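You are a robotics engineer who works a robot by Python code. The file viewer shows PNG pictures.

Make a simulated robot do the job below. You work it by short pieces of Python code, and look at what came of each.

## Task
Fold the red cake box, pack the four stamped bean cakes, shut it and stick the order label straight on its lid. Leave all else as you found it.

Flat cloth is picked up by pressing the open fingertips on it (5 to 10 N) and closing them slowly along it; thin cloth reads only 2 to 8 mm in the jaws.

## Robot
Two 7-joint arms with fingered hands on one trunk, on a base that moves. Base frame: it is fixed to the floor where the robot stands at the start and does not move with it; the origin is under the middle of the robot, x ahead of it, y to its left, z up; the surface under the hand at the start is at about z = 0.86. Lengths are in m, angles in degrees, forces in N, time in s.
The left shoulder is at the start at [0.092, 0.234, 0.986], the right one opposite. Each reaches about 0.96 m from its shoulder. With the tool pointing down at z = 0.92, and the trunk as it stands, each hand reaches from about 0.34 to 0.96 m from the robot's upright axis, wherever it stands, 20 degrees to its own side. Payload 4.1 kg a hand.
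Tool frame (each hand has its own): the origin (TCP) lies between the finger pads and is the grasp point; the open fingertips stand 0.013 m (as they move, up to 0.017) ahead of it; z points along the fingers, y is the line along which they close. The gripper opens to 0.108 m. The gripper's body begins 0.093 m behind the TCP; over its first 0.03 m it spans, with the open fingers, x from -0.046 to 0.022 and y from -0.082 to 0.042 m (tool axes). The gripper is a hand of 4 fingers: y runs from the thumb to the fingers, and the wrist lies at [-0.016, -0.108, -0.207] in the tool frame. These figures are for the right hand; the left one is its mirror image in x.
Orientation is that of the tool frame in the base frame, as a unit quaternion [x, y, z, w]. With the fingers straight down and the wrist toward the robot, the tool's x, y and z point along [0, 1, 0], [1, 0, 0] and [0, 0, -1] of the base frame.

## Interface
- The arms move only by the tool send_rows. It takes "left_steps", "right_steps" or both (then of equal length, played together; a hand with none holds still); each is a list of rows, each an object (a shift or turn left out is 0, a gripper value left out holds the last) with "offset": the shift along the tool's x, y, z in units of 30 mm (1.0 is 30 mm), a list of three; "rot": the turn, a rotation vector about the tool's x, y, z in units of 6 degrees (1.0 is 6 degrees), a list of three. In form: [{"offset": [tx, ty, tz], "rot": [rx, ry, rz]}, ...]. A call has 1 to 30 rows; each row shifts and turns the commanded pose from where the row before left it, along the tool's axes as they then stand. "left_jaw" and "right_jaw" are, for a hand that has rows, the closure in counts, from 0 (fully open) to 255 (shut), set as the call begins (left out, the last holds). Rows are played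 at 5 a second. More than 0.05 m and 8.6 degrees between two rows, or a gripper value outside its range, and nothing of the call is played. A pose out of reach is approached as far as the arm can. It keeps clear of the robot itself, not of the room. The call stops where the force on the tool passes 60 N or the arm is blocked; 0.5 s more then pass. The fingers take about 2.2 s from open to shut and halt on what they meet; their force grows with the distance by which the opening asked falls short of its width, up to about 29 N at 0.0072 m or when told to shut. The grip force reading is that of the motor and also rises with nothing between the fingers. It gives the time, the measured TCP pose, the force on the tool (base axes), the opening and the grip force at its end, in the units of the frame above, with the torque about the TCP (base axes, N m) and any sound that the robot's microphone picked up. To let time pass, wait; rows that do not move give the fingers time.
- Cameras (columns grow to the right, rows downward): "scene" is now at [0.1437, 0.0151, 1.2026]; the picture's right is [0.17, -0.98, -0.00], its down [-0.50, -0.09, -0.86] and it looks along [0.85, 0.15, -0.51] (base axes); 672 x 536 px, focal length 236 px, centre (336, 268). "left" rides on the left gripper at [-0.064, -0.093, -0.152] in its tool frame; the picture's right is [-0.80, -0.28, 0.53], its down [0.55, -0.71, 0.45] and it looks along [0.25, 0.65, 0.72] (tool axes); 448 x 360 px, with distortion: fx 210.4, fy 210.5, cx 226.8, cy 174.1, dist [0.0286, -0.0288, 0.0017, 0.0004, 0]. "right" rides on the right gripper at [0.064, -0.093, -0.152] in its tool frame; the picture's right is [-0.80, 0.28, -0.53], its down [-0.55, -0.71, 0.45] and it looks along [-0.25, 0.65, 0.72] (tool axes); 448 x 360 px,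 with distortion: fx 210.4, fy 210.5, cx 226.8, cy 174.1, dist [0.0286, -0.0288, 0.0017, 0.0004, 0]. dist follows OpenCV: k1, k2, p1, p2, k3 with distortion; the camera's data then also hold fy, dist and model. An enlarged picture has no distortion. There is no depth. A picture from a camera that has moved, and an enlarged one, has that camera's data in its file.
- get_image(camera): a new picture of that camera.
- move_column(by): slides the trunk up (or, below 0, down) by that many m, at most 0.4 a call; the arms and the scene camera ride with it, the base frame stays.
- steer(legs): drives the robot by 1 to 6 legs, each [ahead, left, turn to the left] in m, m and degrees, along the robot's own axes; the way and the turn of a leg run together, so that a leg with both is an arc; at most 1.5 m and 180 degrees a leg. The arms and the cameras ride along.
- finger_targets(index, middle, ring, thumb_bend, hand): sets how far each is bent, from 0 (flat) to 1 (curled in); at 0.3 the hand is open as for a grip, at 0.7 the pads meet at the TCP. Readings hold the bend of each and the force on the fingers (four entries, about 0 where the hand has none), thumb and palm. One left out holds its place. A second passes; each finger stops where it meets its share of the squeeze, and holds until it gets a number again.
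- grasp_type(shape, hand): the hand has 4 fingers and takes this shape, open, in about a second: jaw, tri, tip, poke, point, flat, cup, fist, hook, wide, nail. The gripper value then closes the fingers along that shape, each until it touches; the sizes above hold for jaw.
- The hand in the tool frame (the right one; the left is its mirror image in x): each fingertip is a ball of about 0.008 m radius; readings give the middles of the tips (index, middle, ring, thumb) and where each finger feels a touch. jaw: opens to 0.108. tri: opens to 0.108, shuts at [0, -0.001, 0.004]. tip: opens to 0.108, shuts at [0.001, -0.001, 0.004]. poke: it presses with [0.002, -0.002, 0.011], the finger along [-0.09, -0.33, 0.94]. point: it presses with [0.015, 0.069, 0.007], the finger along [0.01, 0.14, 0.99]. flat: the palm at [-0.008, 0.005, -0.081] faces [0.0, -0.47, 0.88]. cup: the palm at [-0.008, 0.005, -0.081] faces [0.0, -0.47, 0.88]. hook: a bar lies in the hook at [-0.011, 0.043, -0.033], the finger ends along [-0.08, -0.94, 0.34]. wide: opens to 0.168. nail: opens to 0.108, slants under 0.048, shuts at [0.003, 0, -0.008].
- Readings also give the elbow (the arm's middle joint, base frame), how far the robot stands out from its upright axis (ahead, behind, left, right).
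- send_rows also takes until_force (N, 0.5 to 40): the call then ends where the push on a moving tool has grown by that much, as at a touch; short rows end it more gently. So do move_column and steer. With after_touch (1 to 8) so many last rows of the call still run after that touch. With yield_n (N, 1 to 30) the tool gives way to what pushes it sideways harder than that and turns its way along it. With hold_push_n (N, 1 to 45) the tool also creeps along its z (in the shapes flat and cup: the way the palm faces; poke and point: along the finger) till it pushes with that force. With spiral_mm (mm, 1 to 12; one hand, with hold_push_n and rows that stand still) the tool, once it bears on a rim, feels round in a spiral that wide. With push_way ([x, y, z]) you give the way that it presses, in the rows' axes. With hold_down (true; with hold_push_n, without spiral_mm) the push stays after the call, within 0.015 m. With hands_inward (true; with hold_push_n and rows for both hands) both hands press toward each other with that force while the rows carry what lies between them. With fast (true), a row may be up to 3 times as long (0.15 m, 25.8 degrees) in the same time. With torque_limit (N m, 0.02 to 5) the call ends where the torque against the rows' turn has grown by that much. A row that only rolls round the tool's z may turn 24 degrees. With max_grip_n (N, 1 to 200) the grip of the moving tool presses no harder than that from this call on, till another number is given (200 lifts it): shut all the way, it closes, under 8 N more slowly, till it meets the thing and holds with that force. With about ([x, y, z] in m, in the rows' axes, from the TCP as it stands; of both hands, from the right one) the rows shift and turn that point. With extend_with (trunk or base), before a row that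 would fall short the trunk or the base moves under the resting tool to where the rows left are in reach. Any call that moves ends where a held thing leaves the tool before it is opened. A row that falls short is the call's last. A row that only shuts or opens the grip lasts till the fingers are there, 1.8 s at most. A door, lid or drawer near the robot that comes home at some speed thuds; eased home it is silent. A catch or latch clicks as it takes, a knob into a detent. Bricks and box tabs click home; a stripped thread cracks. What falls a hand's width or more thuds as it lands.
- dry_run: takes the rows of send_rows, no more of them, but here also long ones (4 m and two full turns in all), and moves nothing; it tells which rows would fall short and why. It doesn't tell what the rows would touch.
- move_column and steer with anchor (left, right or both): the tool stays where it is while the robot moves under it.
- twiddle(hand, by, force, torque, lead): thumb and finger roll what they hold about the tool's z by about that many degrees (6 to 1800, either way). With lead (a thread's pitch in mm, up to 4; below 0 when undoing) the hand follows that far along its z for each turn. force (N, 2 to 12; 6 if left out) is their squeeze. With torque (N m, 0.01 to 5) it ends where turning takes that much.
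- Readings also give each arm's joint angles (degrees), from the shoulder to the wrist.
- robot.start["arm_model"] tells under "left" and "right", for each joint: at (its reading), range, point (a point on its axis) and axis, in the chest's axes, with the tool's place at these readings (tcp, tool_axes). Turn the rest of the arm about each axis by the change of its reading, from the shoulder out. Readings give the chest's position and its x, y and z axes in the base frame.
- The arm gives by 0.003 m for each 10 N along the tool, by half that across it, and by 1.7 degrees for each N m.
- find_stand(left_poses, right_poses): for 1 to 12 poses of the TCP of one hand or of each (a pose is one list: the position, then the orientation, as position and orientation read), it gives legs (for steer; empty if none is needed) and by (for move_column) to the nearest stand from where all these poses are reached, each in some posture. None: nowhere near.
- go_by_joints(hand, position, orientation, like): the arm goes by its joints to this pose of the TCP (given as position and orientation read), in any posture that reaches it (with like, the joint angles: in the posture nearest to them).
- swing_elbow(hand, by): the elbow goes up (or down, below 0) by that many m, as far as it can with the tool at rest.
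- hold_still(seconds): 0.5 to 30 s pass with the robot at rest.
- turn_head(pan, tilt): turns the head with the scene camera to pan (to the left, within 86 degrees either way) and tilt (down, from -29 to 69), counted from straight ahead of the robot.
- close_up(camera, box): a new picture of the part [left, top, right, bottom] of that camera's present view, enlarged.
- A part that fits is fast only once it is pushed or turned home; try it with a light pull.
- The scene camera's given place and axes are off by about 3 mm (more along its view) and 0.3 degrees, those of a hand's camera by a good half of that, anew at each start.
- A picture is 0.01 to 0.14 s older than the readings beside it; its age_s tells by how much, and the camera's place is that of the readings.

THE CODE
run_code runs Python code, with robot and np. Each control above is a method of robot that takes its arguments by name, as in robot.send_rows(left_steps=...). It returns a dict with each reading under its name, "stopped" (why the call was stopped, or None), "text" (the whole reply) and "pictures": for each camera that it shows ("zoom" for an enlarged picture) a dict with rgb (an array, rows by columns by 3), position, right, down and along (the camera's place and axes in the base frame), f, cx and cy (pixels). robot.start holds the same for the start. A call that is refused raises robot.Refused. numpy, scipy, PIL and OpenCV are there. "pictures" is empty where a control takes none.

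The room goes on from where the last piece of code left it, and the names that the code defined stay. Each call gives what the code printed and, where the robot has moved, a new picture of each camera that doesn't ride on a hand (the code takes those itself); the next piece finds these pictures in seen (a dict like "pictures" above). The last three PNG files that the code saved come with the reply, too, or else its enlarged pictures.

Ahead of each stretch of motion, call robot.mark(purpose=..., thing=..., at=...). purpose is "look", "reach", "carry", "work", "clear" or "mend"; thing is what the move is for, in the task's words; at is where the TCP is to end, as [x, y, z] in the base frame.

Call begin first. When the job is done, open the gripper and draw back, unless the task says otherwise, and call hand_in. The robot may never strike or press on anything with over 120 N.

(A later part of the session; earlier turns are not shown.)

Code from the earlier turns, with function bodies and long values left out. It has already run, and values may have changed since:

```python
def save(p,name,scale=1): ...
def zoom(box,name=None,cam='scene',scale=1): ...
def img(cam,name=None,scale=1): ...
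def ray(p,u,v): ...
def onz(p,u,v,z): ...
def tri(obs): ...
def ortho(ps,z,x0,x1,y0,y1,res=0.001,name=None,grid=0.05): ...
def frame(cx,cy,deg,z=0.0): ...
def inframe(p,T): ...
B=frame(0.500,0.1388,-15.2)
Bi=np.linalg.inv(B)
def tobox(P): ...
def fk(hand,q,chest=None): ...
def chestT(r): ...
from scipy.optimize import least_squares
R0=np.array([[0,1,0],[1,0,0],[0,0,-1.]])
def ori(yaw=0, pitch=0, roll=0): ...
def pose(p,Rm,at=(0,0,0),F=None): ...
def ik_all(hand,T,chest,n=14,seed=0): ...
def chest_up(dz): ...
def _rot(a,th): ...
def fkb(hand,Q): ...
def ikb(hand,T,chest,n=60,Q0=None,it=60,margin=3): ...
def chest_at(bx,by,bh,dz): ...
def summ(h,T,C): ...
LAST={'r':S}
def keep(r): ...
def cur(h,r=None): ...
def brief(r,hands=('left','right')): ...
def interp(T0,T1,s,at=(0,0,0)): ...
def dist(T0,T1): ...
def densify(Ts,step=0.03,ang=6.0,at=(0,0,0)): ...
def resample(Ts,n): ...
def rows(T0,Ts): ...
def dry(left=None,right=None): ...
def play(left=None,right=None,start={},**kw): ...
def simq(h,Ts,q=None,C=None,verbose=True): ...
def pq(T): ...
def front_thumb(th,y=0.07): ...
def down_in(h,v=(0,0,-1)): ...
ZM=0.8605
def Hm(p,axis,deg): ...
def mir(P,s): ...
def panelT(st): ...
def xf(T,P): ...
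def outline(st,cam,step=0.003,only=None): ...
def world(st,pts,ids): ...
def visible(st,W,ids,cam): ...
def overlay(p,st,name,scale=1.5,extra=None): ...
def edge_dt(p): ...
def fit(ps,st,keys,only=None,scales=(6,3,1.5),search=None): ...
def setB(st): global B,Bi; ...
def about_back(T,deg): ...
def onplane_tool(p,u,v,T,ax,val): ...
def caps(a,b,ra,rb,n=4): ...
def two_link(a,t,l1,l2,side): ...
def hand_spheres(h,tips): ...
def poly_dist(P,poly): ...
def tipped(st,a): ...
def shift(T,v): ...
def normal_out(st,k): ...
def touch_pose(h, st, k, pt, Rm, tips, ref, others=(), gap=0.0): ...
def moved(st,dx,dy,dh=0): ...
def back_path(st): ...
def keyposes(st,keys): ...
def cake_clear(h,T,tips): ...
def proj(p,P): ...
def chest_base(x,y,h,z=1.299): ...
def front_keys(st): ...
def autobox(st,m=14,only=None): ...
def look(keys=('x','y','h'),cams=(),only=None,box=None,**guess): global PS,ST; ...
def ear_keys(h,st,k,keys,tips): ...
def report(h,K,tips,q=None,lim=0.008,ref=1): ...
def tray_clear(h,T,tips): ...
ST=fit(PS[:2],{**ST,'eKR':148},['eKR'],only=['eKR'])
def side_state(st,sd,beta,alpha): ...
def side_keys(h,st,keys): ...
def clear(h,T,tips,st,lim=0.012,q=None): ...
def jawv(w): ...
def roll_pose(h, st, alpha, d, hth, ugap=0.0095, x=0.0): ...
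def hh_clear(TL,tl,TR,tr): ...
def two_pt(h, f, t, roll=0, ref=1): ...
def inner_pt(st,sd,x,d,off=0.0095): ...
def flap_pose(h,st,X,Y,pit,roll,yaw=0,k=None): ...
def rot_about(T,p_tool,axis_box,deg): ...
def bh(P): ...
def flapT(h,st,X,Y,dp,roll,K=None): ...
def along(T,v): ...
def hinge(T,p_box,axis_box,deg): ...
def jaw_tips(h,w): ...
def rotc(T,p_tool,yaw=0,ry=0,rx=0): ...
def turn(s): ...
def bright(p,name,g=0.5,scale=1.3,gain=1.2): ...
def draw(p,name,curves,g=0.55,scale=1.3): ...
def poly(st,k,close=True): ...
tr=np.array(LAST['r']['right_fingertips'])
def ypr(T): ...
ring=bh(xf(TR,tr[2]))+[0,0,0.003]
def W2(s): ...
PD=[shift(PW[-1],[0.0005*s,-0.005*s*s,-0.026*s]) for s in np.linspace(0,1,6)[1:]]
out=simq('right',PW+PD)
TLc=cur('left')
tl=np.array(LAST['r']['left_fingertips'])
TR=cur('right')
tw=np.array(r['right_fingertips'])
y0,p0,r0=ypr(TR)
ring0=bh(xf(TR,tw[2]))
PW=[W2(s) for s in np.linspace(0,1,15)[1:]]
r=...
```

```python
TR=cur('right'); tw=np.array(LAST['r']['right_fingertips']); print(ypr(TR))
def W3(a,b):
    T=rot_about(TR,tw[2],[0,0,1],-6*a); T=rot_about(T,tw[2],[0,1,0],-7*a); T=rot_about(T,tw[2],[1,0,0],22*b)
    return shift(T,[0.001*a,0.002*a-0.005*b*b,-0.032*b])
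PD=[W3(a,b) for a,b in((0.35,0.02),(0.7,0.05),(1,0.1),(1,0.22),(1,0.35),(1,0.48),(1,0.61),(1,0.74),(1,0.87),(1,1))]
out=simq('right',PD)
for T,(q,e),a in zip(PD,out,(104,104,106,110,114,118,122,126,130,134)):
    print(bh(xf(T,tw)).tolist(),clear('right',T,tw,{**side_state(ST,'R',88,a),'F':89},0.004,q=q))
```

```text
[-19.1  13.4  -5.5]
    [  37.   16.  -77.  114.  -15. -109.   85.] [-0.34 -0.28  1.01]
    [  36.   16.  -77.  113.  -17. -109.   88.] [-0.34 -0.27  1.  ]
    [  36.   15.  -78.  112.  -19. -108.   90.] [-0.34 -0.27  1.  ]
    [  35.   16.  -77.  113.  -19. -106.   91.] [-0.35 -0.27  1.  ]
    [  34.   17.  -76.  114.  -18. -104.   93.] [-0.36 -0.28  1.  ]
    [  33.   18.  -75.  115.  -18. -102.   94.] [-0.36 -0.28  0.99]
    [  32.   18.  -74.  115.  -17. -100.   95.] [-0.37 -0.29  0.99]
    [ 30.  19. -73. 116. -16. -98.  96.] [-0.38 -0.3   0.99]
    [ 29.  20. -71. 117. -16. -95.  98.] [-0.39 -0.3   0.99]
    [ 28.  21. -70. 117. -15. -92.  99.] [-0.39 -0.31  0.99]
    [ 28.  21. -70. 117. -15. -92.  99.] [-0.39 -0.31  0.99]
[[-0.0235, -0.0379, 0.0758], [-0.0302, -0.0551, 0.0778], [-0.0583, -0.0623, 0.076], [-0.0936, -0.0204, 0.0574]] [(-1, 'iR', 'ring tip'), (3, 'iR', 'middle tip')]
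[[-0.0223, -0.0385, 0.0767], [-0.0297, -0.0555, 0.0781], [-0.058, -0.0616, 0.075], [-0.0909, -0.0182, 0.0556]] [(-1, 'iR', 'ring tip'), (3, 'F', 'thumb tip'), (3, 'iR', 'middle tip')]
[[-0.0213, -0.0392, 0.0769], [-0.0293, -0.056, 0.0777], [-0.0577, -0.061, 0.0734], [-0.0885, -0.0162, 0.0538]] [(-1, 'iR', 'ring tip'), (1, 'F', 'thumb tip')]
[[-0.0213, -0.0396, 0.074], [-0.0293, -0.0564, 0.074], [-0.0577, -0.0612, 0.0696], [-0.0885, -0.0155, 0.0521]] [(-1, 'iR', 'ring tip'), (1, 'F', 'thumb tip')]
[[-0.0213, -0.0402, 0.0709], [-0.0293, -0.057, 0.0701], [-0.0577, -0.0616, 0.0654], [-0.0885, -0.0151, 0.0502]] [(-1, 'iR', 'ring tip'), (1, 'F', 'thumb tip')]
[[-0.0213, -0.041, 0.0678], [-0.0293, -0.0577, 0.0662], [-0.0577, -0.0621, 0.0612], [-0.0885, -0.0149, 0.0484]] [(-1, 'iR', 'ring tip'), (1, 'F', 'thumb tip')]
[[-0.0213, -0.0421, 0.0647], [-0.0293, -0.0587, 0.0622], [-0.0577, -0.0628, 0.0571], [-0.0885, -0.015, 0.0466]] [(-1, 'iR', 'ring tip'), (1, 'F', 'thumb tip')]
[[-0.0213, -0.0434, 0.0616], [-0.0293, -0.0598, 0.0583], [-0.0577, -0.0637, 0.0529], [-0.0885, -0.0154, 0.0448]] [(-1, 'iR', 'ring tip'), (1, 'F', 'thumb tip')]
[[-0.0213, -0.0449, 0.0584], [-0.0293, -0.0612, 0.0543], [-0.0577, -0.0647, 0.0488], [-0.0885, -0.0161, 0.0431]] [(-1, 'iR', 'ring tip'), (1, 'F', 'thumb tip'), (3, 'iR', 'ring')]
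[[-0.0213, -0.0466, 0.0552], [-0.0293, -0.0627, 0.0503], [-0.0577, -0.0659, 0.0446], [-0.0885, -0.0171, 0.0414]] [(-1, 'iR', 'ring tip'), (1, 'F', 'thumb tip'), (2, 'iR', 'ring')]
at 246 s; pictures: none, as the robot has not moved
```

```python
PD=[W3(a*0.85,b) for a,b in((0.35,0.02),(0.7,0.05),(1,0.1),(1,0.22),(1,0.35),(1,0.48),(1,0.61),(1,0.74),(1,0.87),(1,1))]
r=play(right=PD,until_force=9); brief(r); print(r['right_bend'])
look(keys=('x','y','h','K','lid','oR','iR','F'),cams=('left','right'),F=88,sR=62,iR=66,oR=88)
print(bh(xf(cur('right'),np.array(r['right_fingertips']))))
```

```text
t 248.0 stopped: None
left tcp(box) [0.0742 0.1374 1.0219] F(box) [0.  0.3 4.3] w 0.0 ff [15.5, 12.8, 2.7, 0.0, 30.9, 0.1] q [ 15.  17.  -8. 126.  19. -82.  42.] elb [-0.29  0.36  0.96]
   tips(box) [[0.0772, 0.1288, 1.0239], [0.078, 0.1438, 1.0161], [0.0771, 0.1612, 1.0094], [0.0646, 0.136, 1.0185]]
right tcp(box) [-0.0745 -0.0266  0.907 ] F(box) [-0.3  0.4  1.6] w 0.0612 ff [0.0, 0.1, 1.6, 0.1, 0.1, 0.0] q [ 29.  22. -70. 118. -14. -92.  98.] elb [-0.39 -0.31  0.99]
   tips(box) [[-0.0205, -0.0454, 0.9143], [-0.0283, -0.0616, 0.9095], [-0.0581, -0.0646, 0.9044], [-0.0892, -0.0182, 0.9033]]
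   > left_touch: [[-0.0092, 0.0002, 0.0027], [0.0082, -0.003, 0.0022], [0.027, -0.0053, -0.0002], [0.0006, -0.0052, 0.0029]]
   > right_touch: [-, -, [-0.0318, 0.0299, 0.0086], -]
   > right joints allow a turn about the tool's z of: [40.0, -280.0]
[0.33, 0.34, 0.53, 0.44]
fit {'x': 0.4301, 'y': -0.0444, 'h': 3.5, 'K': 88.1, 'lid': 5.9, 'oR': 86.8, 'iR': 74.3, 'F': 83.8} inl 0.68
[[-0.0239 -0.0449  0.0538]
 [-0.032  -0.061   0.049 ]
 [-0.0619 -0.0635  0.0439]
 [-0.0921 -0.0165  0.0428]]
at 248 s; pictures: scene, a.png, b.png, c.png
```

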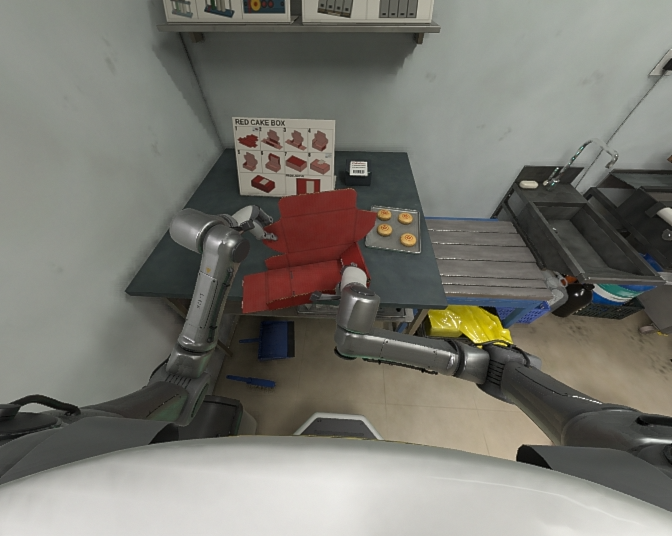

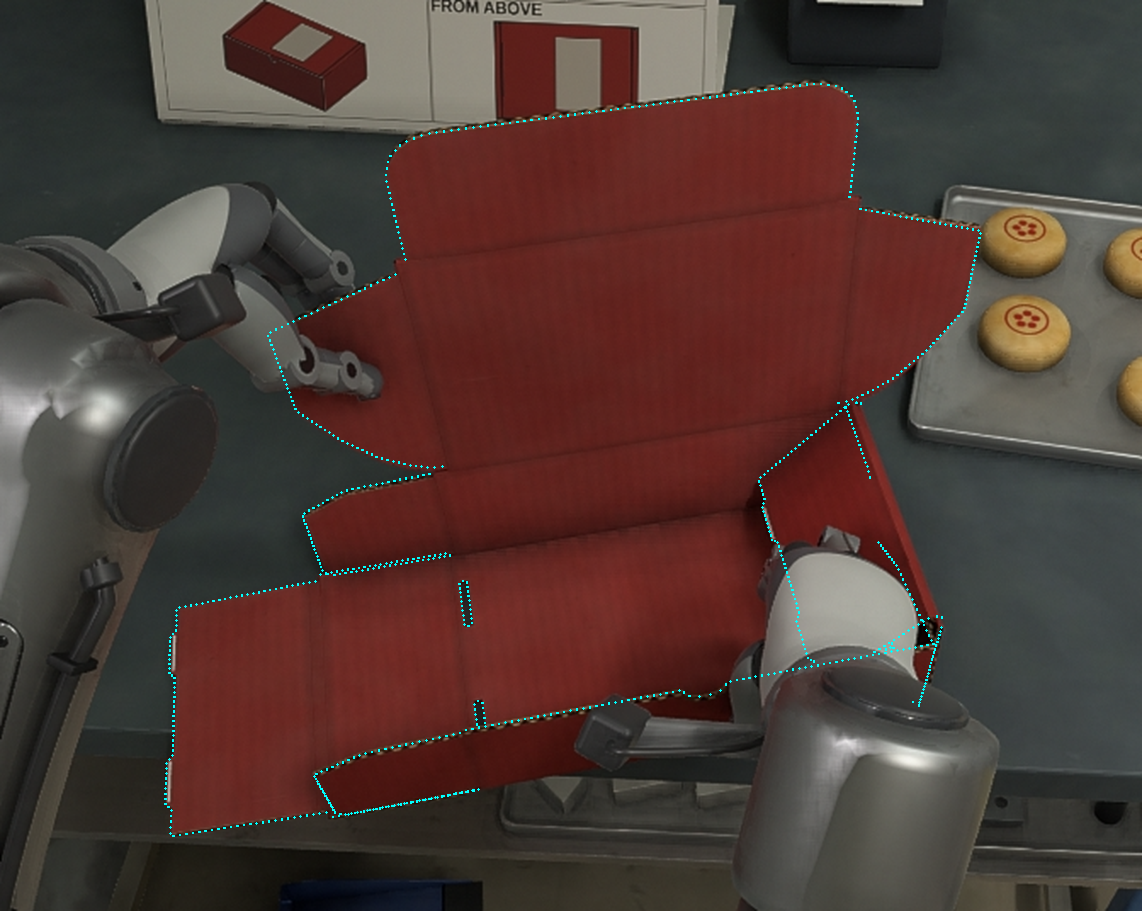

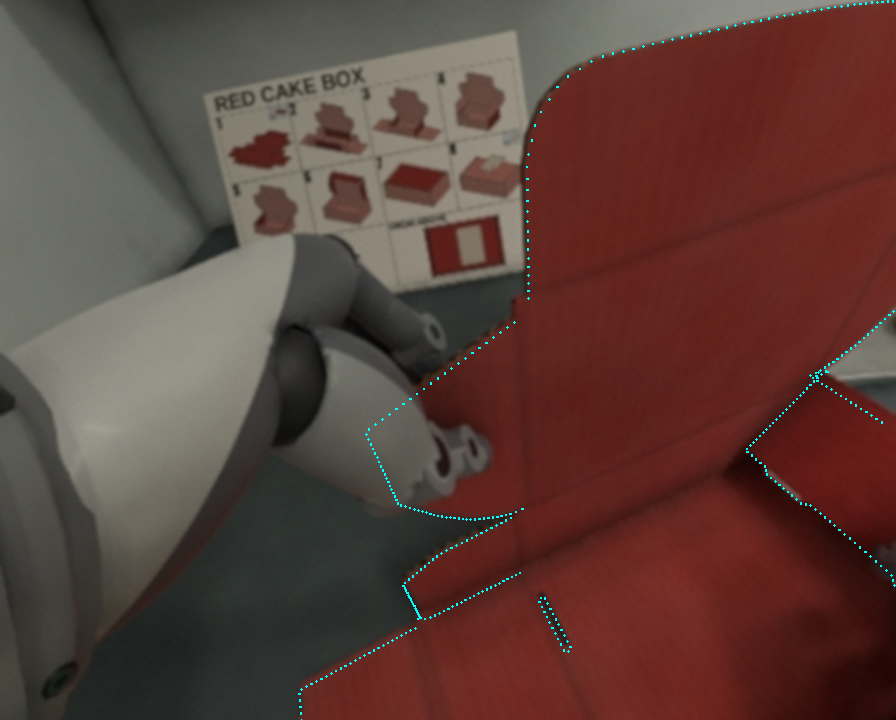

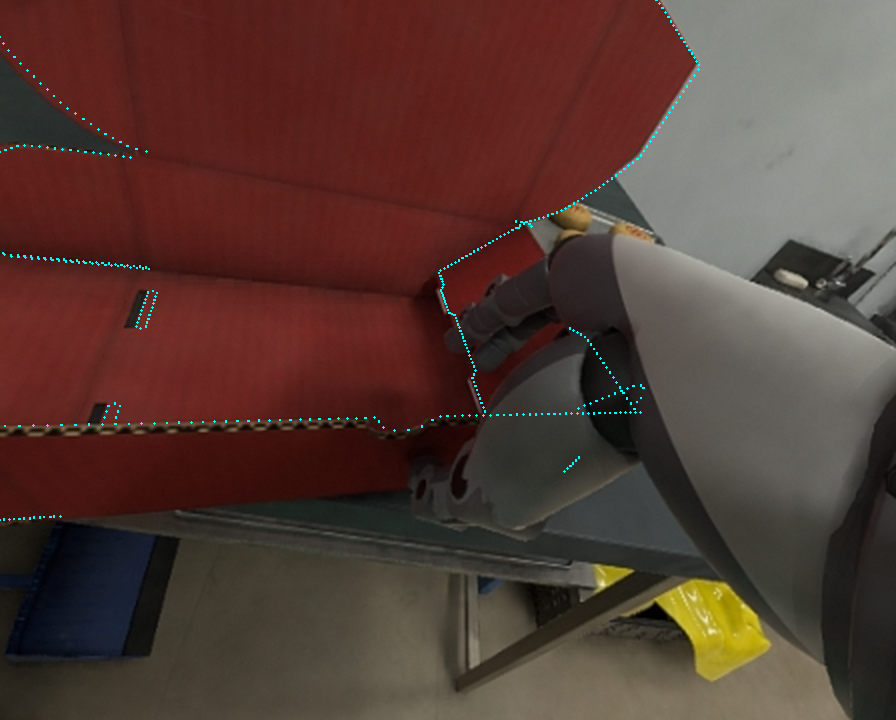

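```python
TR=cur('right'); tw=np.array(LAST['r']['right_fingertips']); print(ypr(TR), tw.tolist())
def wall_coords(st,P,sd='R'):
    # (x, d along inner wall, offset from its mid-plane) of base points
    q=xf(np.linalg.inv(panelT(st)['i'+sd]),P); return np.c_[q[:,0],np.abs(q[:,1])-0.1985,-q[:,2]].round(4)
print(wall_coords(ST,xf(TR,tw[:3])))
s30=side_state(ST,'R',88,122)
def wall_pt(st,x,d,off=0.0095,sd='R'):
    return xf(panelT(st)['i'+sd],[x,(-1 if sd=='R' else 1)*(0.1985+d),-off])
def placed(Rm,at,P):
    T=np.eye(4); T[:3,:3]=B[:3,:3]@Rm; T[:3,3]=P-T[:3,:3]@at; return T
C=chestT(LAST['r']); qR=LAST['r']['right_joint angles']
for y_,p_,ro in((-30,10,17),(-35,10,20),(-40,12,22),(-35,5,25),(-28,0,25),(-20,-5,25)):
    T=placed(ori(y_,p_,ro),tw[2],wall_pt(s30,-0.062,0.060)); Q,el=ikb('right',T,C,Q0=[qR])
    print(y_,p_,ro,wall_coords(s30,xf(T,tw[:2])).tolist(),bh(xf(T,tw[3])),Q.round().tolist())
```

```text
[-26.8   9.4  17.1] [[0.0084, 0.0568, 0.0042], [-0.0102, 0.057, 0.0036], [-0.0267, 0.0317, -0.0003], [0.0, -0.0173, 0.0011]]
[[-0.0239  0.0683  0.0318]
 [-0.032   0.0599  0.0173]
 [-0.0619  0.0615  0.0119]]
-30 10 17 [[-0.0231, 0.0691, 0.0265], [-0.032, 0.058, 0.0145]] [-0.0894 -0.0097  0.0539] [[29.0, 19.0, -70.0, 117.0, -15.0, -96.0, 99.0]]
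-35 10 20 [[-0.0222, 0.0648, 0.026], [-0.0323, 0.0551, 0.0138]] [-0.085  -0.0074  0.0554] [[28.0, 17.0, -69.0, 116.0, -18.0, -98.0, 103.0]]
-40 12 22 [[-0.0218, 0.0602, 0.0257], [-0.0329, 0.0518, 0.0135]] [-0.0798 -0.0054  0.0548] [[27.0, 15.0, -69.0, 113.0, -23.0, -100.0, 107.0]]
-35 5 25 [[-0.0224, 0.0643, 0.0267], [-0.0321, 0.0557, 0.0133]] [-0.0866 -0.0086  0.0617] [[26.0, 20.0, -66.0, 119.0, -13.0, -93.0, 104.0]]
-28 0 25 [[-0.024, 0.0702, 0.0278], [-0.0319, 0.0607, 0.0139]] [-0.0936 -0.0134  0.0655] [[28.0, 24.0, -63.0, 123.0, -2.0, -87.0, 98.0]]
-20 -5 25 [[-0.027, 0.0765, 0.0292], [-0.0326, 0.0662, 0.0147]] [-0.1001 -0.02    0.0694] [[30.0, 29.0, -61.0, 125.0, 11.0, -81.0, 91.0]]
at 248 s; pictures: none, as the robot has not moved
```

```python
two=tw.copy(); two[3]=[-0.006,-0.058,0.002]
for y_,p_,ro in((-32,0,17),(-34,0,14),(-35,-3,18),(-32,3,10),(-30,-3,12),(-38,0,18)):
    T=placed(ori(y_,p_,ro),tw[2],wall_pt(s30,-0.062,0.0615)); Q,el=ikb('right',T,C,Q0=[qR])
    print(y_,p_,ro,wall_coords(s30,xf(T,tw[:2])).tolist(),bh(xf(T,two[3])),Q.round().tolist())
print()
q=qR
Pm=wall_pt(s30,-0.031,0.057)
for y_,p_,ro in((-34,0,15),(-15,-10,8),(5,-17,4),(25,-22,0),(45,-25,-4),(65,-25,-4),(85,-24,0),(90,-10,0),(90,5,0)):
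    T=placed(ori(y_,p_,ro),tw[1],Pm); Q,el=ikb('right',T,C,Q0=[q]); q=Q[0] if len(Q) else q
    t3=two.copy(); t3[2]=[-0.028,0.057,0]
    print(y_,p_,ro,wall_coords(s30,xf(T,np.r_[tw[[0,2]],t3[[2]]])).tolist(),bh(xf(T,two[3])),Q.round().tolist(),[c for c in clear('right',T,two,{**s30,'F':84},0.006,q=q) if c[1]!='iR'],hh_clear(TLc,tl,T,two)[0])
```

```text
-32 0 17 [[-0.0222, 0.0726, 0.0228], [-0.0316, 0.0618, 0.0109]] [-0.1272  0.0079  0.0586] [[30.0, 19.0, -64.0, 119.0, -2.0, -98.0, 97.0]]
-34 0 14 [[-0.0215, 0.0725, 0.0206], [-0.0315, 0.0613, 0.0096]] [-0.1248  0.0103  0.0576] [[31.0, 16.0, -64.0, 117.0, -3.0, -102.0, 96.0]]
-35 -3 18 [[-0.0215, 0.0715, 0.0214], [-0.0315, 0.0613, 0.0095]] [-0.1246  0.01    0.0635] [[30.0, 18.0, -62.0, 119.0, -0.0, -99.0, 98.0]]
-32 3 10 [[-0.0219, 0.0742, 0.0203], [-0.0316, 0.0619, 0.0101]] [-0.1264  0.0087  0.0515] [[33.0, 16.0, -67.0, 116.0, -5.0, -104.0, 95.0]]
-30 -3 12 [[-0.0227, 0.0766, 0.0201], [-0.0317, 0.0644, 0.0092]] [-0.1298  0.005   0.0614] [[33.0, 18.0, -63.0, 118.0, 3.0, -102.0, 93.0]]
-38 0 18 [[-0.0208, 0.0686, 0.0212], [-0.0317, 0.0588, 0.0096]] [-0.1201  0.0143  0.059 ] [[29.0, 16.0, -63.0, 117.0, -6.0, -101.0, 100.0]]

-34 0 15 [[-0.021, 0.068, 0.0207], [-0.0615, 0.0573, 0.0091], [-0.0411, 0.0446, 0.001]] [-0.1243  0.0064  0.0597] [[31.0, 17.0, -64.0, 118.0, -3.0, -102.0, 97.0]] [] 0.114
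-15 -10 8 [[-0.0265, 0.0715, 0.0202], [-0.0589, 0.0449, 0.0093], [-0.0351, 0.0412, 0.0016]] [-0.1398 -0.0305  0.0789] [[37.0, 24.0, -58.0, 121.0, 21.0, -99.0, 78.0]] [] 0.131
5 -17 4 [[-0.033, 0.0726, 0.0194], [-0.0525, 0.0354, 0.0085], [-0.0284, 0.0405, 0.0025]] [-0.1402 -0.0687  0.0924] [[43.0, 28.0, -57.0, 119.0, 39.0, -94.0, 60.0]] [] 0.151
25 -22 0 [[-0.0392, 0.0717, 0.0174], [-0.044, 0.0295, 0.0087], [-0.0223, 0.0419, 0.0046]] [-0.1289 -0.1019  0.1016] [[49.0, 31.0, -59.0, 116.0, 50.0, -92.0, 41.0]] [] 0.168
45 -25 -4 [[-0.0444, 0.069, 0.0144], [-0.0351, 0.0268, 0.0098], [-0.0175, 0.0449, 0.0077]] [-0.1097 -0.1287  0.1067] [[54.0, 32.0, -63.0, 114.0, 55.0, -90.0, 23.0]] [] 0.177
65 -25 -4 [[-0.048, 0.0643, 0.0117], [-0.026, 0.027, 0.0099], [-0.0145, 0.0495, 0.0104]] [-0.0817 -0.1515  0.1067] [[56.0, 35.0, -64.0, 112.0, 62.0, -84.0, 1.0]] [] 0.179
85 -24 0 [[-0.0496, 0.0583, 0.0097], [-0.0164, 0.0303, 0.0101], [-0.0131, 0.0553, 0.0123]] [-0.0443 -0.1645  0.1053] [[60.0, 35.0, -65.0, 105.0, 74.0, -82.0, -23.0]] [] 0.177
90 -10 0 [[-0.0496, 0.057, 0.0089], [-0.0145, 0.0319, 0.0045], [-0.0132, 0.0558, 0.0129]] [-0.0352 -0.1739  0.0786] [[55.0, 38.0, -59.0, 103.0, 83.0, -74.0, -39.0]] [] 0.193
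90 5 0 [[-0.0496, 0.0572, 0.0089], [-0.0145, 0.034, -0.0018], [-0.0132, 0.0549, 0.0124]] [-0.0352 -0.1756  0.0486] [[49.0, 39.0, -52.0, 98.0, 95.0, -68.0, -52.0]] [] 0.203
at 248 s; pictures: none, as the robot has not moved
```

```python
TR=cur('right'); y0,p0,r0=ypr(TR)
a0=ST['sR']+ST['iR']; b0=ST['oR']; ring_now=xf(TR,tw[2])
def ring_path(s):
    st=side_state(ST,'R',b0+(87.5-b0)*s,a0+(123-a0)*s); return wall_pt(st,-0.0619,0.0615)-wall_pt(side_state(ST,'R',b0,a0),-0.0619,0.0615)+ring_now
yh,ph,rh=-37,-3,16
H=[placed(ori(y0+(yh-y0)*s,p0+(ph-p0)*s,r0+(rh-r0)*s),tw[2],ring_path(s)) for s in(0.33,0.67,1)]
Pm=xf(H[-1],tw[1]); s30=side_state(ST,'R',87.5,123); print(wall_coords(s30,xf(H[-1],tw[:3])))
KS=[placed(ori(*k),tw[1],Pm) for k in((-15,-14,8),(5,-21,3),(25,-26,-1),(45,-28,-4),(65,-27,-4),(82,-22,-1))]
Pr=xf(KS[-1],tw[2])
KE=[placed(ori(88,-10,0),tw[2],Pr+B[:3,:3]@[0.001,0,-0.004]),placed(ori(90,2,0),tw[2],Pr+B[:3,:3]@[0.001,0,-0.008])]
PS_=H+densify([H[-1]]+KS,step=0.03,ang=7.5,at=tw[1])+densify([KS[-1]]+KE,ang=7,at=tw[2])
print(len(PS_)); out=simq('right',PS_)
for T,(q,e) in list(zip(PS_,out))[::2]+[(PS_[-1],out[-1])]:
    print(wall_coords(s30,xf(T,tw[:3]))[:,1:].tolist(),bh(xf(T,two[3])),[c for c in clear('right',T,two,{**s30,'F':84},0.008,q=q) if c[1] not in('iR',)],tray_clear('right',T,two) if 0 else '')
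print(bh(xf(PS_[-1],two)),bh(PS_[-1][:3,3])); dry(right=PS_)
```

```text
[[-0.0208  0.0708  0.0225]
 [-0.0315  0.0606  0.0111]
 [-0.0619  0.0615  0.0122]]
26
    [ 29.  20. -68. 118.  -9. -96.  98.] [-0.39 -0.29  0.99]
    [  34.   19.  -59.  120.   12. -102.   87.] [-0.36 -0.29  1.01]
    [ 41.  25. -55. 118.  37. -99.  65.] [-0.33 -0.33  1.05]
    [ 49.  27. -57. 113.  51. -98.  40.] [-0.29 -0.34  1.1 ]
    [ 54.  30. -61. 112.  57. -93.  15.] [-0.28 -0.35  1.12]
    [ 55.  33. -61. 109.  66. -85. -14.] [-0.28 -0.37  1.14]
    [ 49.  37. -52. 102.  84. -74. -42.] [-0.32 -0.4   1.12]
    [ 47.  37. -49. 100.  89. -72. -48.] [-0.33 -0.4   1.12]
[[0.0725, 0.018], [0.0615, 0.0059], [0.0621, 0.0025]] [-0.1274  0.0037  0.0437] [] 
[[0.0708, 0.0225], [0.0606, 0.0111], [0.0615, 0.0122]] [-0.1219  0.0128  0.0646] [] 
[[0.0733, 0.0223], [0.0606, 0.0111], [0.0542, 0.012]] [-0.1332 -0.0073  0.0745] [] 
[[0.075, 0.022], [0.0606, 0.0111], [0.0473, 0.012]] [-0.1388 -0.0289  0.0858] [] 
[[0.0762, 0.0214], [0.0606, 0.0111], [0.041, 0.0117]] [-0.1399 -0.0532  0.0943] [] 
[[0.0763, 0.0204], [0.0606, 0.0111], [0.0361, 0.0116]] [-0.1355 -0.0761  0.1017] [] 
[[0.0754, 0.0189], [0.0606, 0.0111], [0.0327, 0.012]] [-0.1267 -0.0965  0.1079] [] 
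[[0.0737, 0.0171], [0.0606, 0.0111], [0.0309, 0.0121]] [-0.1155 -0.1152  0.1098] [] 
[[0.0711, 0.0153], [0.0606, 0.0111], [0.0302, 0.0121]] [-0.1004 -0.1321  0.1105] [] 
[[0.0679, 0.0134], [0.0606, 0.0111], [0.0306, 0.0121]] [-0.0816 -0.1466  0.1093] [] 
[[0.0646, 0.0122], [0.0606, 0.0111], [0.032, 0.0109]] [-0.0618 -0.158   0.1038] [] 
[[0.0622, 0.012], [0.0608, 0.0119], [0.0341, 0.0087]] [-0.0463 -0.1665  0.0899] [] 
[[0.0611, 0.0128], [0.0608, 0.0133], [0.0362, 0.0053]] [-0.0397 -0.1711  0.0675] [] 
[[0.0608, 0.0133], [0.0606, 0.0139], [0.0372, 0.0036]] [-0.0381 -0.1714  0.0561] [] 
[[-0.0525 -0.0566  0.0579]
 [-0.0339 -0.0564  0.0585]
 [-0.0174 -0.0818  0.0615]
 [-0.0381 -0.1714  0.0561]] [-0.0441 -0.1135  0.0601]
every row is in reach
right fingertips at the last pose, as now bent (base frame): [[0.382, -0.106, 0.919], [0.4, -0.105, 0.919], [0.419, -0.13, 0.922], [0.395, -0.18, 0.919]]
at 248 s; pictures: scene
```

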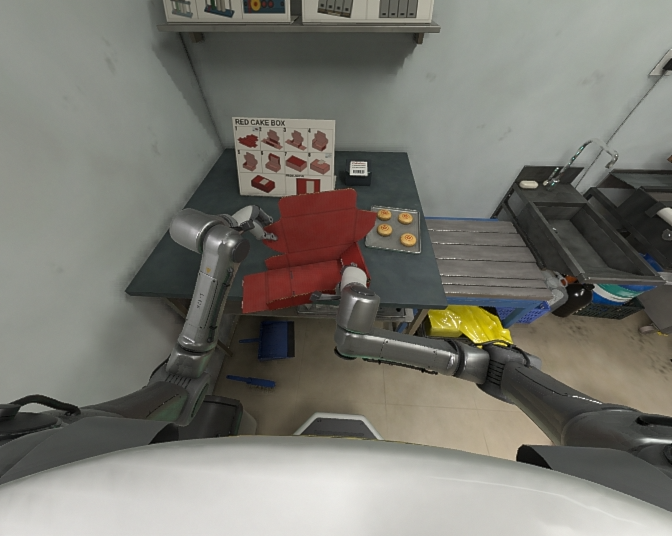

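```python
KS=[placed(ori(*k),tw[1],Pm) for k in((-15,-16,8),(5,-24,3),(25,-29,-1),(45,-31,-4),(65,-29,-4),(82,-22,-1))]
Pr=xf(KS[-1],tw[2])
KE=[placed(ori(88,-10,0),tw[2],Pr+B[:3,:3]@[0.001,0,-0.004]),placed(ori(90,2,0),tw[2],Pr+B[:3,:3]@[0.001,0,-0.008])]
PS_=H+densify([H[-1]]+KS,step=0.03,ang=8,at=tw[1])+densify([KS[-1]]+KE,ang=7,at=tw[2]); print(len(PS_))
robot.mark(purpose='reach',thing='right side wall of the red cake box (to pinch it)',at=PS_[-1][:3,3].tolist())
r=keep(robot.finger_targets(thumb_bend=0.3,hand='right')); brief(r,('right',))
if r['right_finger forces'][2]>0.7:
    r=play(right=PS_,start={'right':TR}); brief(r); print(r['right_bend'])
look(keys=('x','y','h','K','lid','oR','iR','F'),cams=('left','right'),sR=65,iR=70,oR=85)
print(bh(xf(cur('right'),np.array(r['right_fingertips']))))
```

```text
26
t 249.3 stopped: None
right tcp(box) [-0.0775 -0.0251  0.907 ] F(box) [0.1 0.4 2. ] w 0.1044 ff [0.1, 0.1, 1.4, 0.0, 0.0, 0.0] q [ 29.  22. -70. 118. -14. -92.  98.] elb [-0.4  -0.3   0.99]
   tips(box) [[-0.024, -0.0448, 0.9144], [-0.032, -0.0609, 0.9096], [-0.0619, -0.0634, 0.9045], [-0.1328, -0.0009, 0.8937]]
   > left_mean force: [0.23, 0.13, 4.31]
   > left_touch: [[-0.0092, -0.0002, 0.0029], [0.0087, -0.0041, 0.0029], [0.0256, -0.0062, -0.0011], [-0.0005, -0.0049, 0.0032]]
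   > right_mean force: [0.0, 0.87, 1.54]
   > right_touch: [-, -, [-0.0312, 0.0312, 0.0091], -]
t 255.0 stopped: None
left tcp(box) [0.0737 0.1362 1.0218] F(box) [-1.1  0.6  3.3] w 0.0 ff [16.2, 11.1, 3.2, 0.0, 29.9, 0.0] q [ 15.  17.  -8. 127.  19. -83.  42.] elb [-0.28  0.37  0.96]
   tips(box) [[0.0767, 0.1262, 1.024], [0.077, 0.1409, 1.0162], [0.0775, 0.1609, 1.0096], [0.0641, 0.135, 1.0184]]
right tcp(box) [-0.0441 -0.1157  0.9218] F(box) [-1.1  0.6  2.3] w 0.1045 ff [0.0, 0.0, 3.0, 0.0, 0.1, 0.1] q [ 46.  37. -47. 101.  87. -74. -48.] elb [-0.33 -0.4   1.11]
   tips(box) [[-0.0524, -0.0588, 0.9196], [-0.0338, -0.0586, 0.9203], [-0.0167, -0.0837, 0.9233], [-0.0371, -0.1769, 0.918]]
   > left_touch: [[-0.0091, 0.0, 0.0038], [0.0065, -0.0034, 0.0026], [0.0262, -0.0057, -0.0002], [0.0001, -0.0052, 0.0035]]
   > right_touch: [-, -, [-0.0311, 0.0308, 0.008], -]
   > right joints allow a turn about the tool's z of: [150.0, -150.0]
[0.33, 0.34, 0.52, 0.31]
fit {'x': 0.4318, 'y': -0.0458, 'h': 4.6, 'K': 88.3, 'lid': 5.6, 'oR': 86.5, 'iR': 65.2, 'F': 82.5} inl 0.72
[[-0.0552 -0.0562  0.0591]
 [-0.0366 -0.0564  0.0598]
 [-0.0199 -0.0818  0.0628]
 [-0.0421 -0.1746  0.0575]]
at 255 s; pictures: scene, a.png, b.png, c.png
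```

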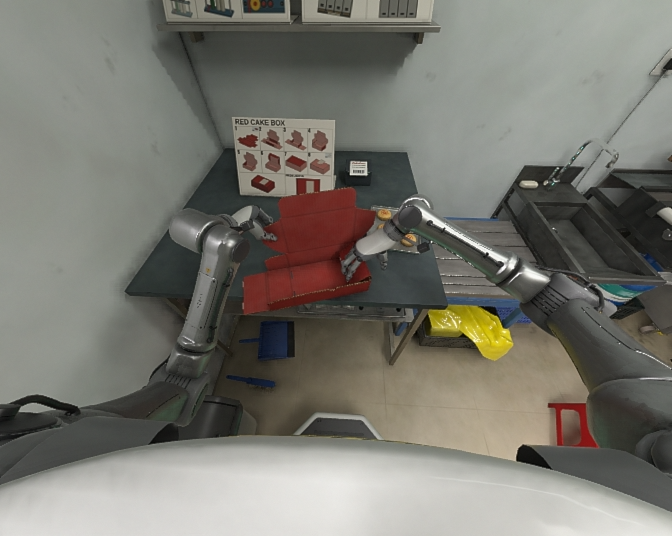

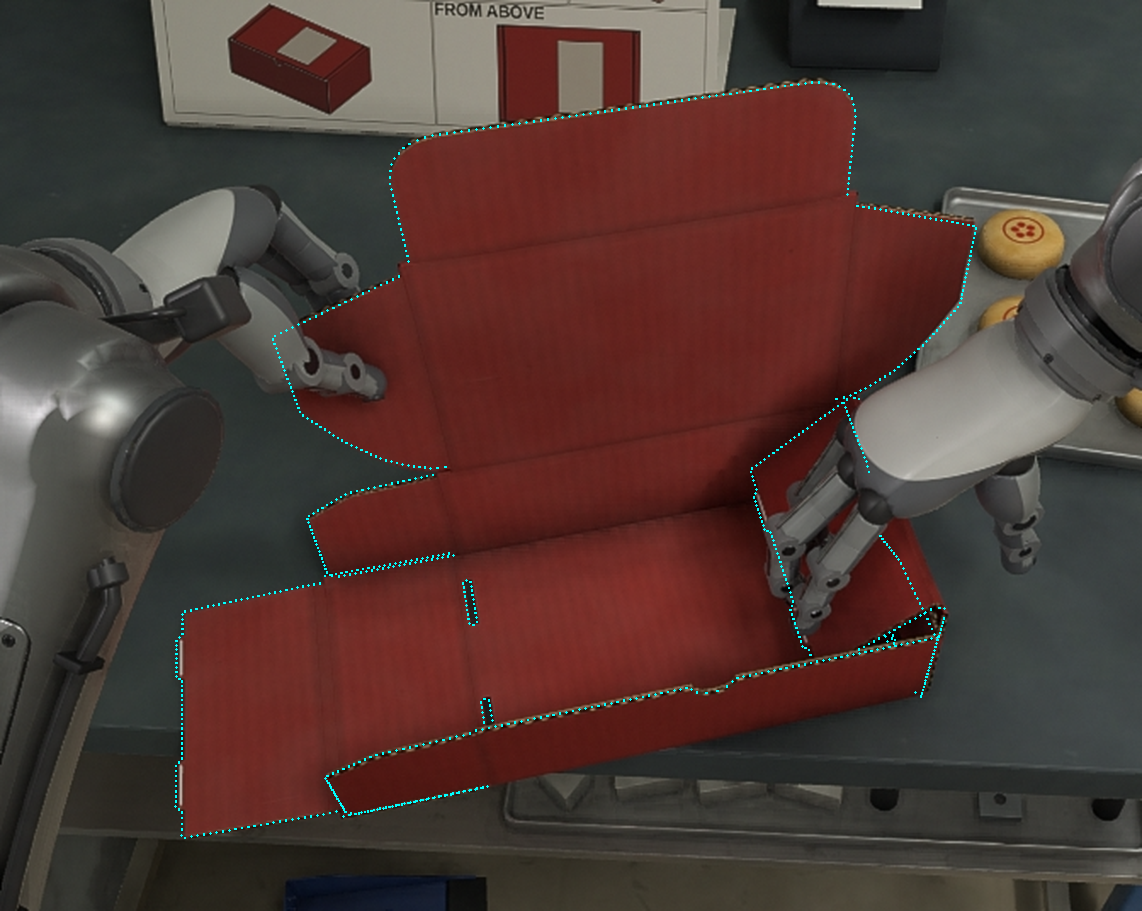

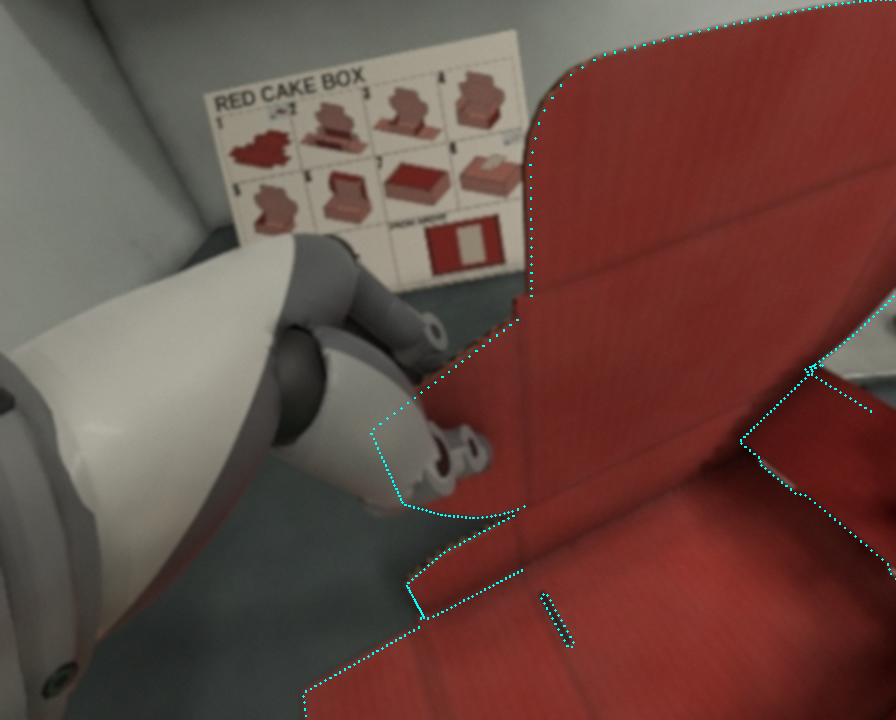

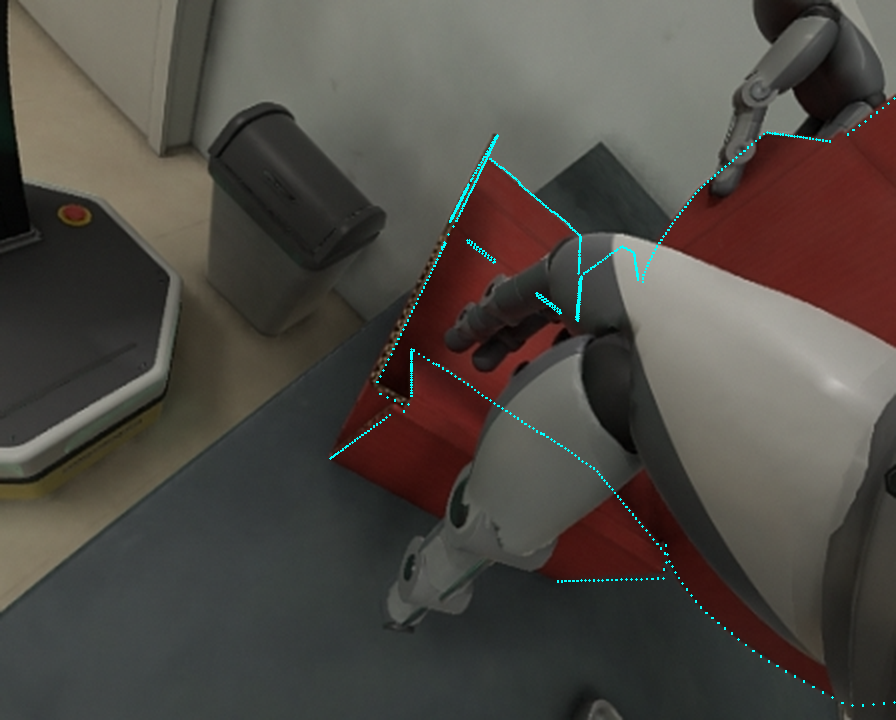

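```python
robot.mark(purpose='work',thing='right inner wall of the red cake box',at=shift(cur('right'),[0,0,-0.035])[:3,3].tolist())
r=keep(robot.finger_targets(index=0.52,middle=0.52,thumb_bend=0.66,hand='right')); brief(r,('right',)); print(r['right_bend'])
TR=cur('right'); tw=np.array(r['right_fingertips']); print(ypr(TR))
look(keys=('x','y','h','K','lid','oR','iR','F'),cams=('left','right'),sR=68,iR=70,oR=88)
print(bh(xf(TR,tw)),wall_coords(ST,xf(TR,tw[:3])))
```

```text
t 256.3 stopped: None
right tcp(box) [-0.0476 -0.1119  0.9211] F(box) [0.4 2.7 1.5] w 0.0303 ff [1.0, 6.7, 0.0, 0.1, 5.6, 0.1] q [ 46.  36. -47. 101.  88. -74. -48.] elb [-0.34 -0.39  1.1 ]
   tips(box) [[-0.055, -0.0833, 0.9196], [-0.0379, -0.0807, 0.9178], [-0.0199, -0.0811, 0.9226], [-0.0475, -0.1271, 0.9175]]
   > left_mean force: [-0.02, 0.42, 3.81]
   > left_touch: [[-0.0087, 0.0002, 0.0027], [0.007, -0.0032, 0.0036], [0.0258, -0.0066, -0.001], [-0.0002, -0.0053, 0.0036]]
   > right_mean force: [0.11, 1.67, 2.38]
   > right_touch: [[0.0077, 0.0242, 0.0072], [-0.0079, 0.0289, 0.0123], -, [-0.0003, -0.0103, 0.0027]]
[0.56, 0.53, 0.53, 0.64]
[89.   2.3 -0.1]
fit {'x': 0.4317, 'y': -0.0465, 'h': 4.7, 'K': 87.9, 'lid': 6.0, 'oR': 86.0, 'iR': 70.7, 'F': 82.8} inl 0.71
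[[-0.0548 -0.0826  0.0591]
 [-0.0378 -0.08    0.0573]
 [-0.0198 -0.0804  0.0621]
 [-0.0474 -0.1264  0.057 ]] [[-0.0548  0.037   0.012 ]
 [-0.0378  0.0402  0.0125]
 [-0.0198  0.0365  0.0156]]
at 257 s; pictures: scene, a.png, b.png, c.png
```

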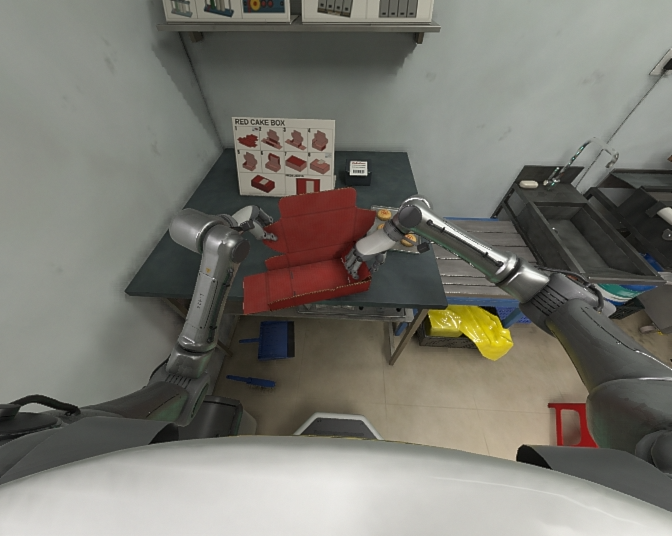

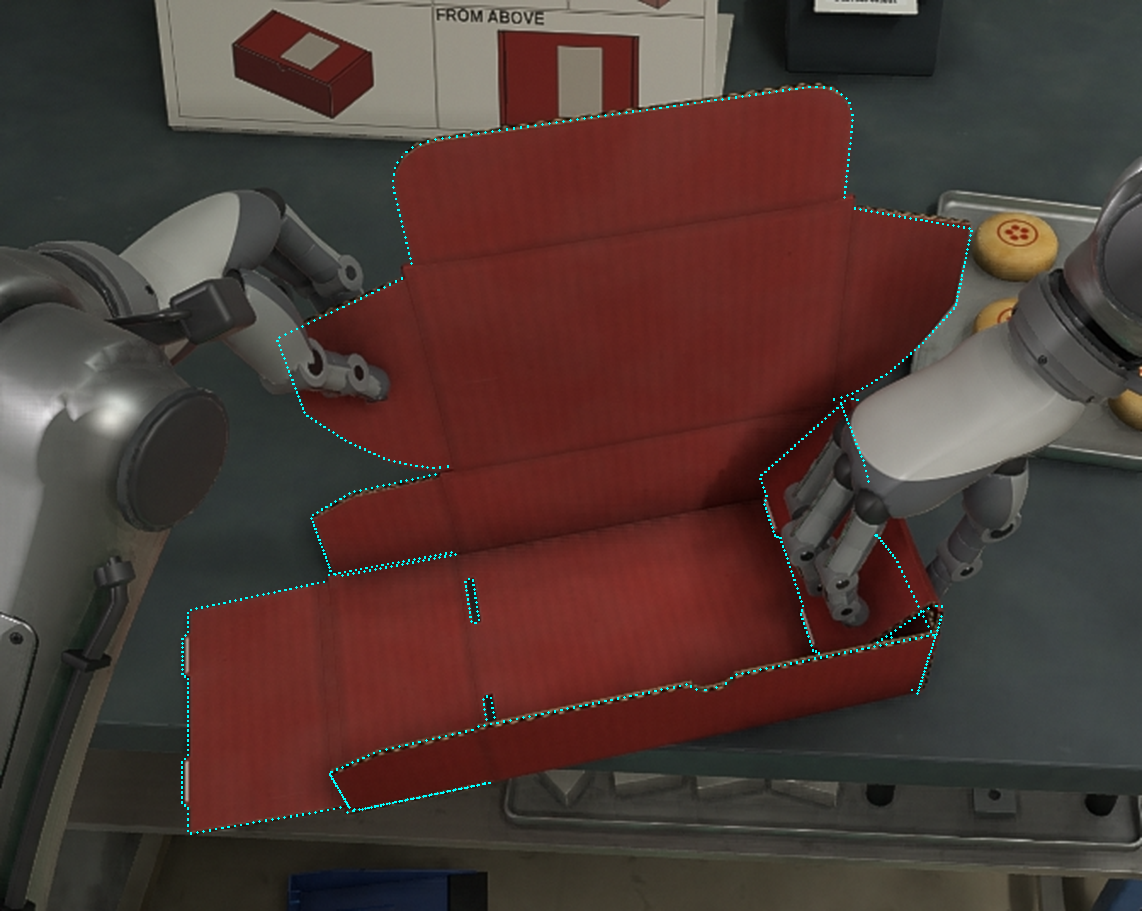

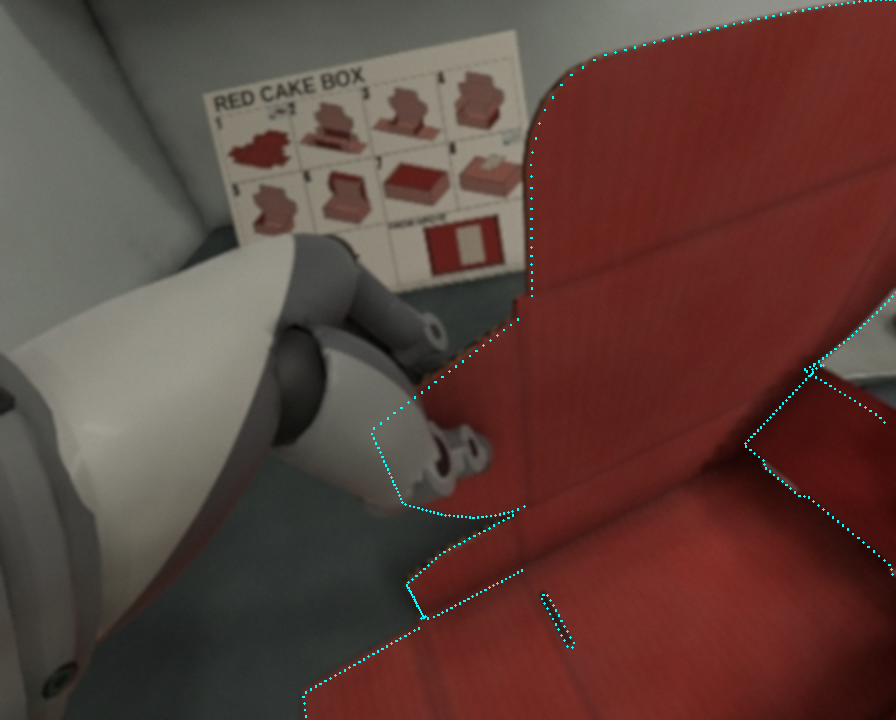

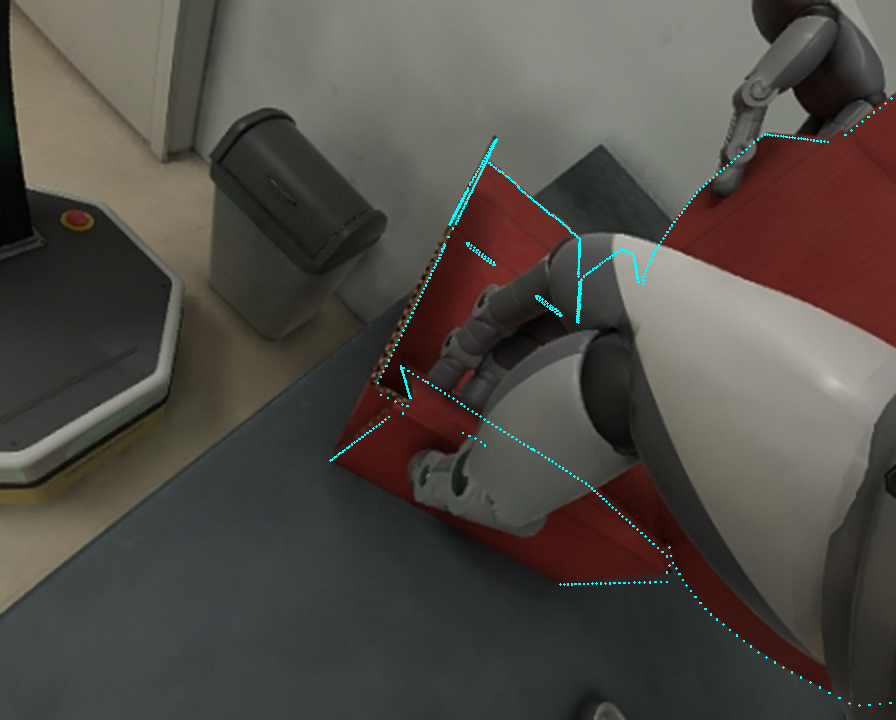

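```python
TR=cur('right')
PD=[shift(rot_about(TR,[0,0,0],[1,0,0],-2*s),[0.002*s,-0.001*s,-0.034*s]) for s in np.linspace(0,1,8)[1:]]
print(clear('right',PD[-1],tw,side_state(ST,'R',89,162),0.006))
r=play(right=PD,until_force=14); brief(r); print(r['right_bend'])
look(keys=('x','y','h','K','lid','oR','iR','F'),cams=('left','right'),sR=78,iR=82,oR=88)
TR=cur('right'); tw=np.array(r['right_fingertips']); print(bh(xf(TR,tw)),wall_coords(ST,xf(TR,tw[:3])))
```

```text
[(0, 'oR', 'thumb tip'), (2, 'iR', 'index tip'), (3, 'iR', 'middle tip'), (4, 'oR', 'thumb'), (5, 'eFR', 'thumb tip'), (5, 'iR', 'ring tip')]
t 258.1 stopped: stopped in row 5 (right hand): the force on the tool changed by as much as was asked; the commanded pose now lies on the row's line, as far along as the tool got
left tcp(box) [0.0754 0.1363 1.0221] F(box) [ 0.2 -0.2  3. ] w 0.0 ff [16.9, 8.7, 2.7, 0.0, 28.1, 0.0] q [ 15.  17.  -8. 127.  19. -83.  42.] elb [-0.28  0.38  0.96]
   tips(box) [[0.0781, 0.1262, 1.0243], [0.0793, 0.1446, 1.0147], [0.0811, 0.1607, 1.0103], [0.0657, 0.1353, 1.0187]]
right tcp(box) [-0.0461 -0.111   0.9135] F(box) [1.8 0.5 3.5] w 0.0322 ff [3.7, 6.3, 0.0, 0.0, 9.5, 0.0] q [ 46.  36. -48. 100.  86. -74. -48.] elb [-0.34 -0.38  1.11]
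   tips(box) [[-0.0544, -0.0792, 0.9082], [-0.0355, -0.0794, 0.9097], [-0.0185, -0.0802, 0.9146], [-0.046, -0.1259, 0.9092]]
   > left_touch: [[-0.0089, -0.0004, 0.0034], [0.0103, -0.0028, 0.0031], [0.0255, -0.0061, -0.0006], [-0.0002, -0.0054, 0.0028]]
   > right_touch: [[0.0092, 0.0264, 0.009], [-0.0103, 0.0302, 0.0124], -, [0.0004, -0.0084, 0.0042]]
   > right joints allow a turn about the tool's z of: [150.0, -150.0]
   > stopped in row 5 (right hand): the force on the tool changed by as much as was asked; the commanded pose now lies on the row's line, as far along as the tool got
[0.52, 0.52, 0.53, 0.66]
fit {'x': 0.4321, 'y': -0.047, 'h': 4.9, 'K': 87.6, 'lid': 6.3, 'oR': 85.3, 'iR': 64.5, 'F': 81.6} inl 0.75
[[-0.0551 -0.0783  0.0477]
 [-0.0362 -0.0787  0.0492]
 [-0.0193 -0.0795  0.0541]
 [-0.047  -0.1252  0.0487]] [[-0.0551  0.0473  0.0105]
 [-0.0362  0.046   0.0113]
 [-0.0193  0.0417  0.014 ]]
at 258 s; pictures: scene, a.png, b.png, c.png
```

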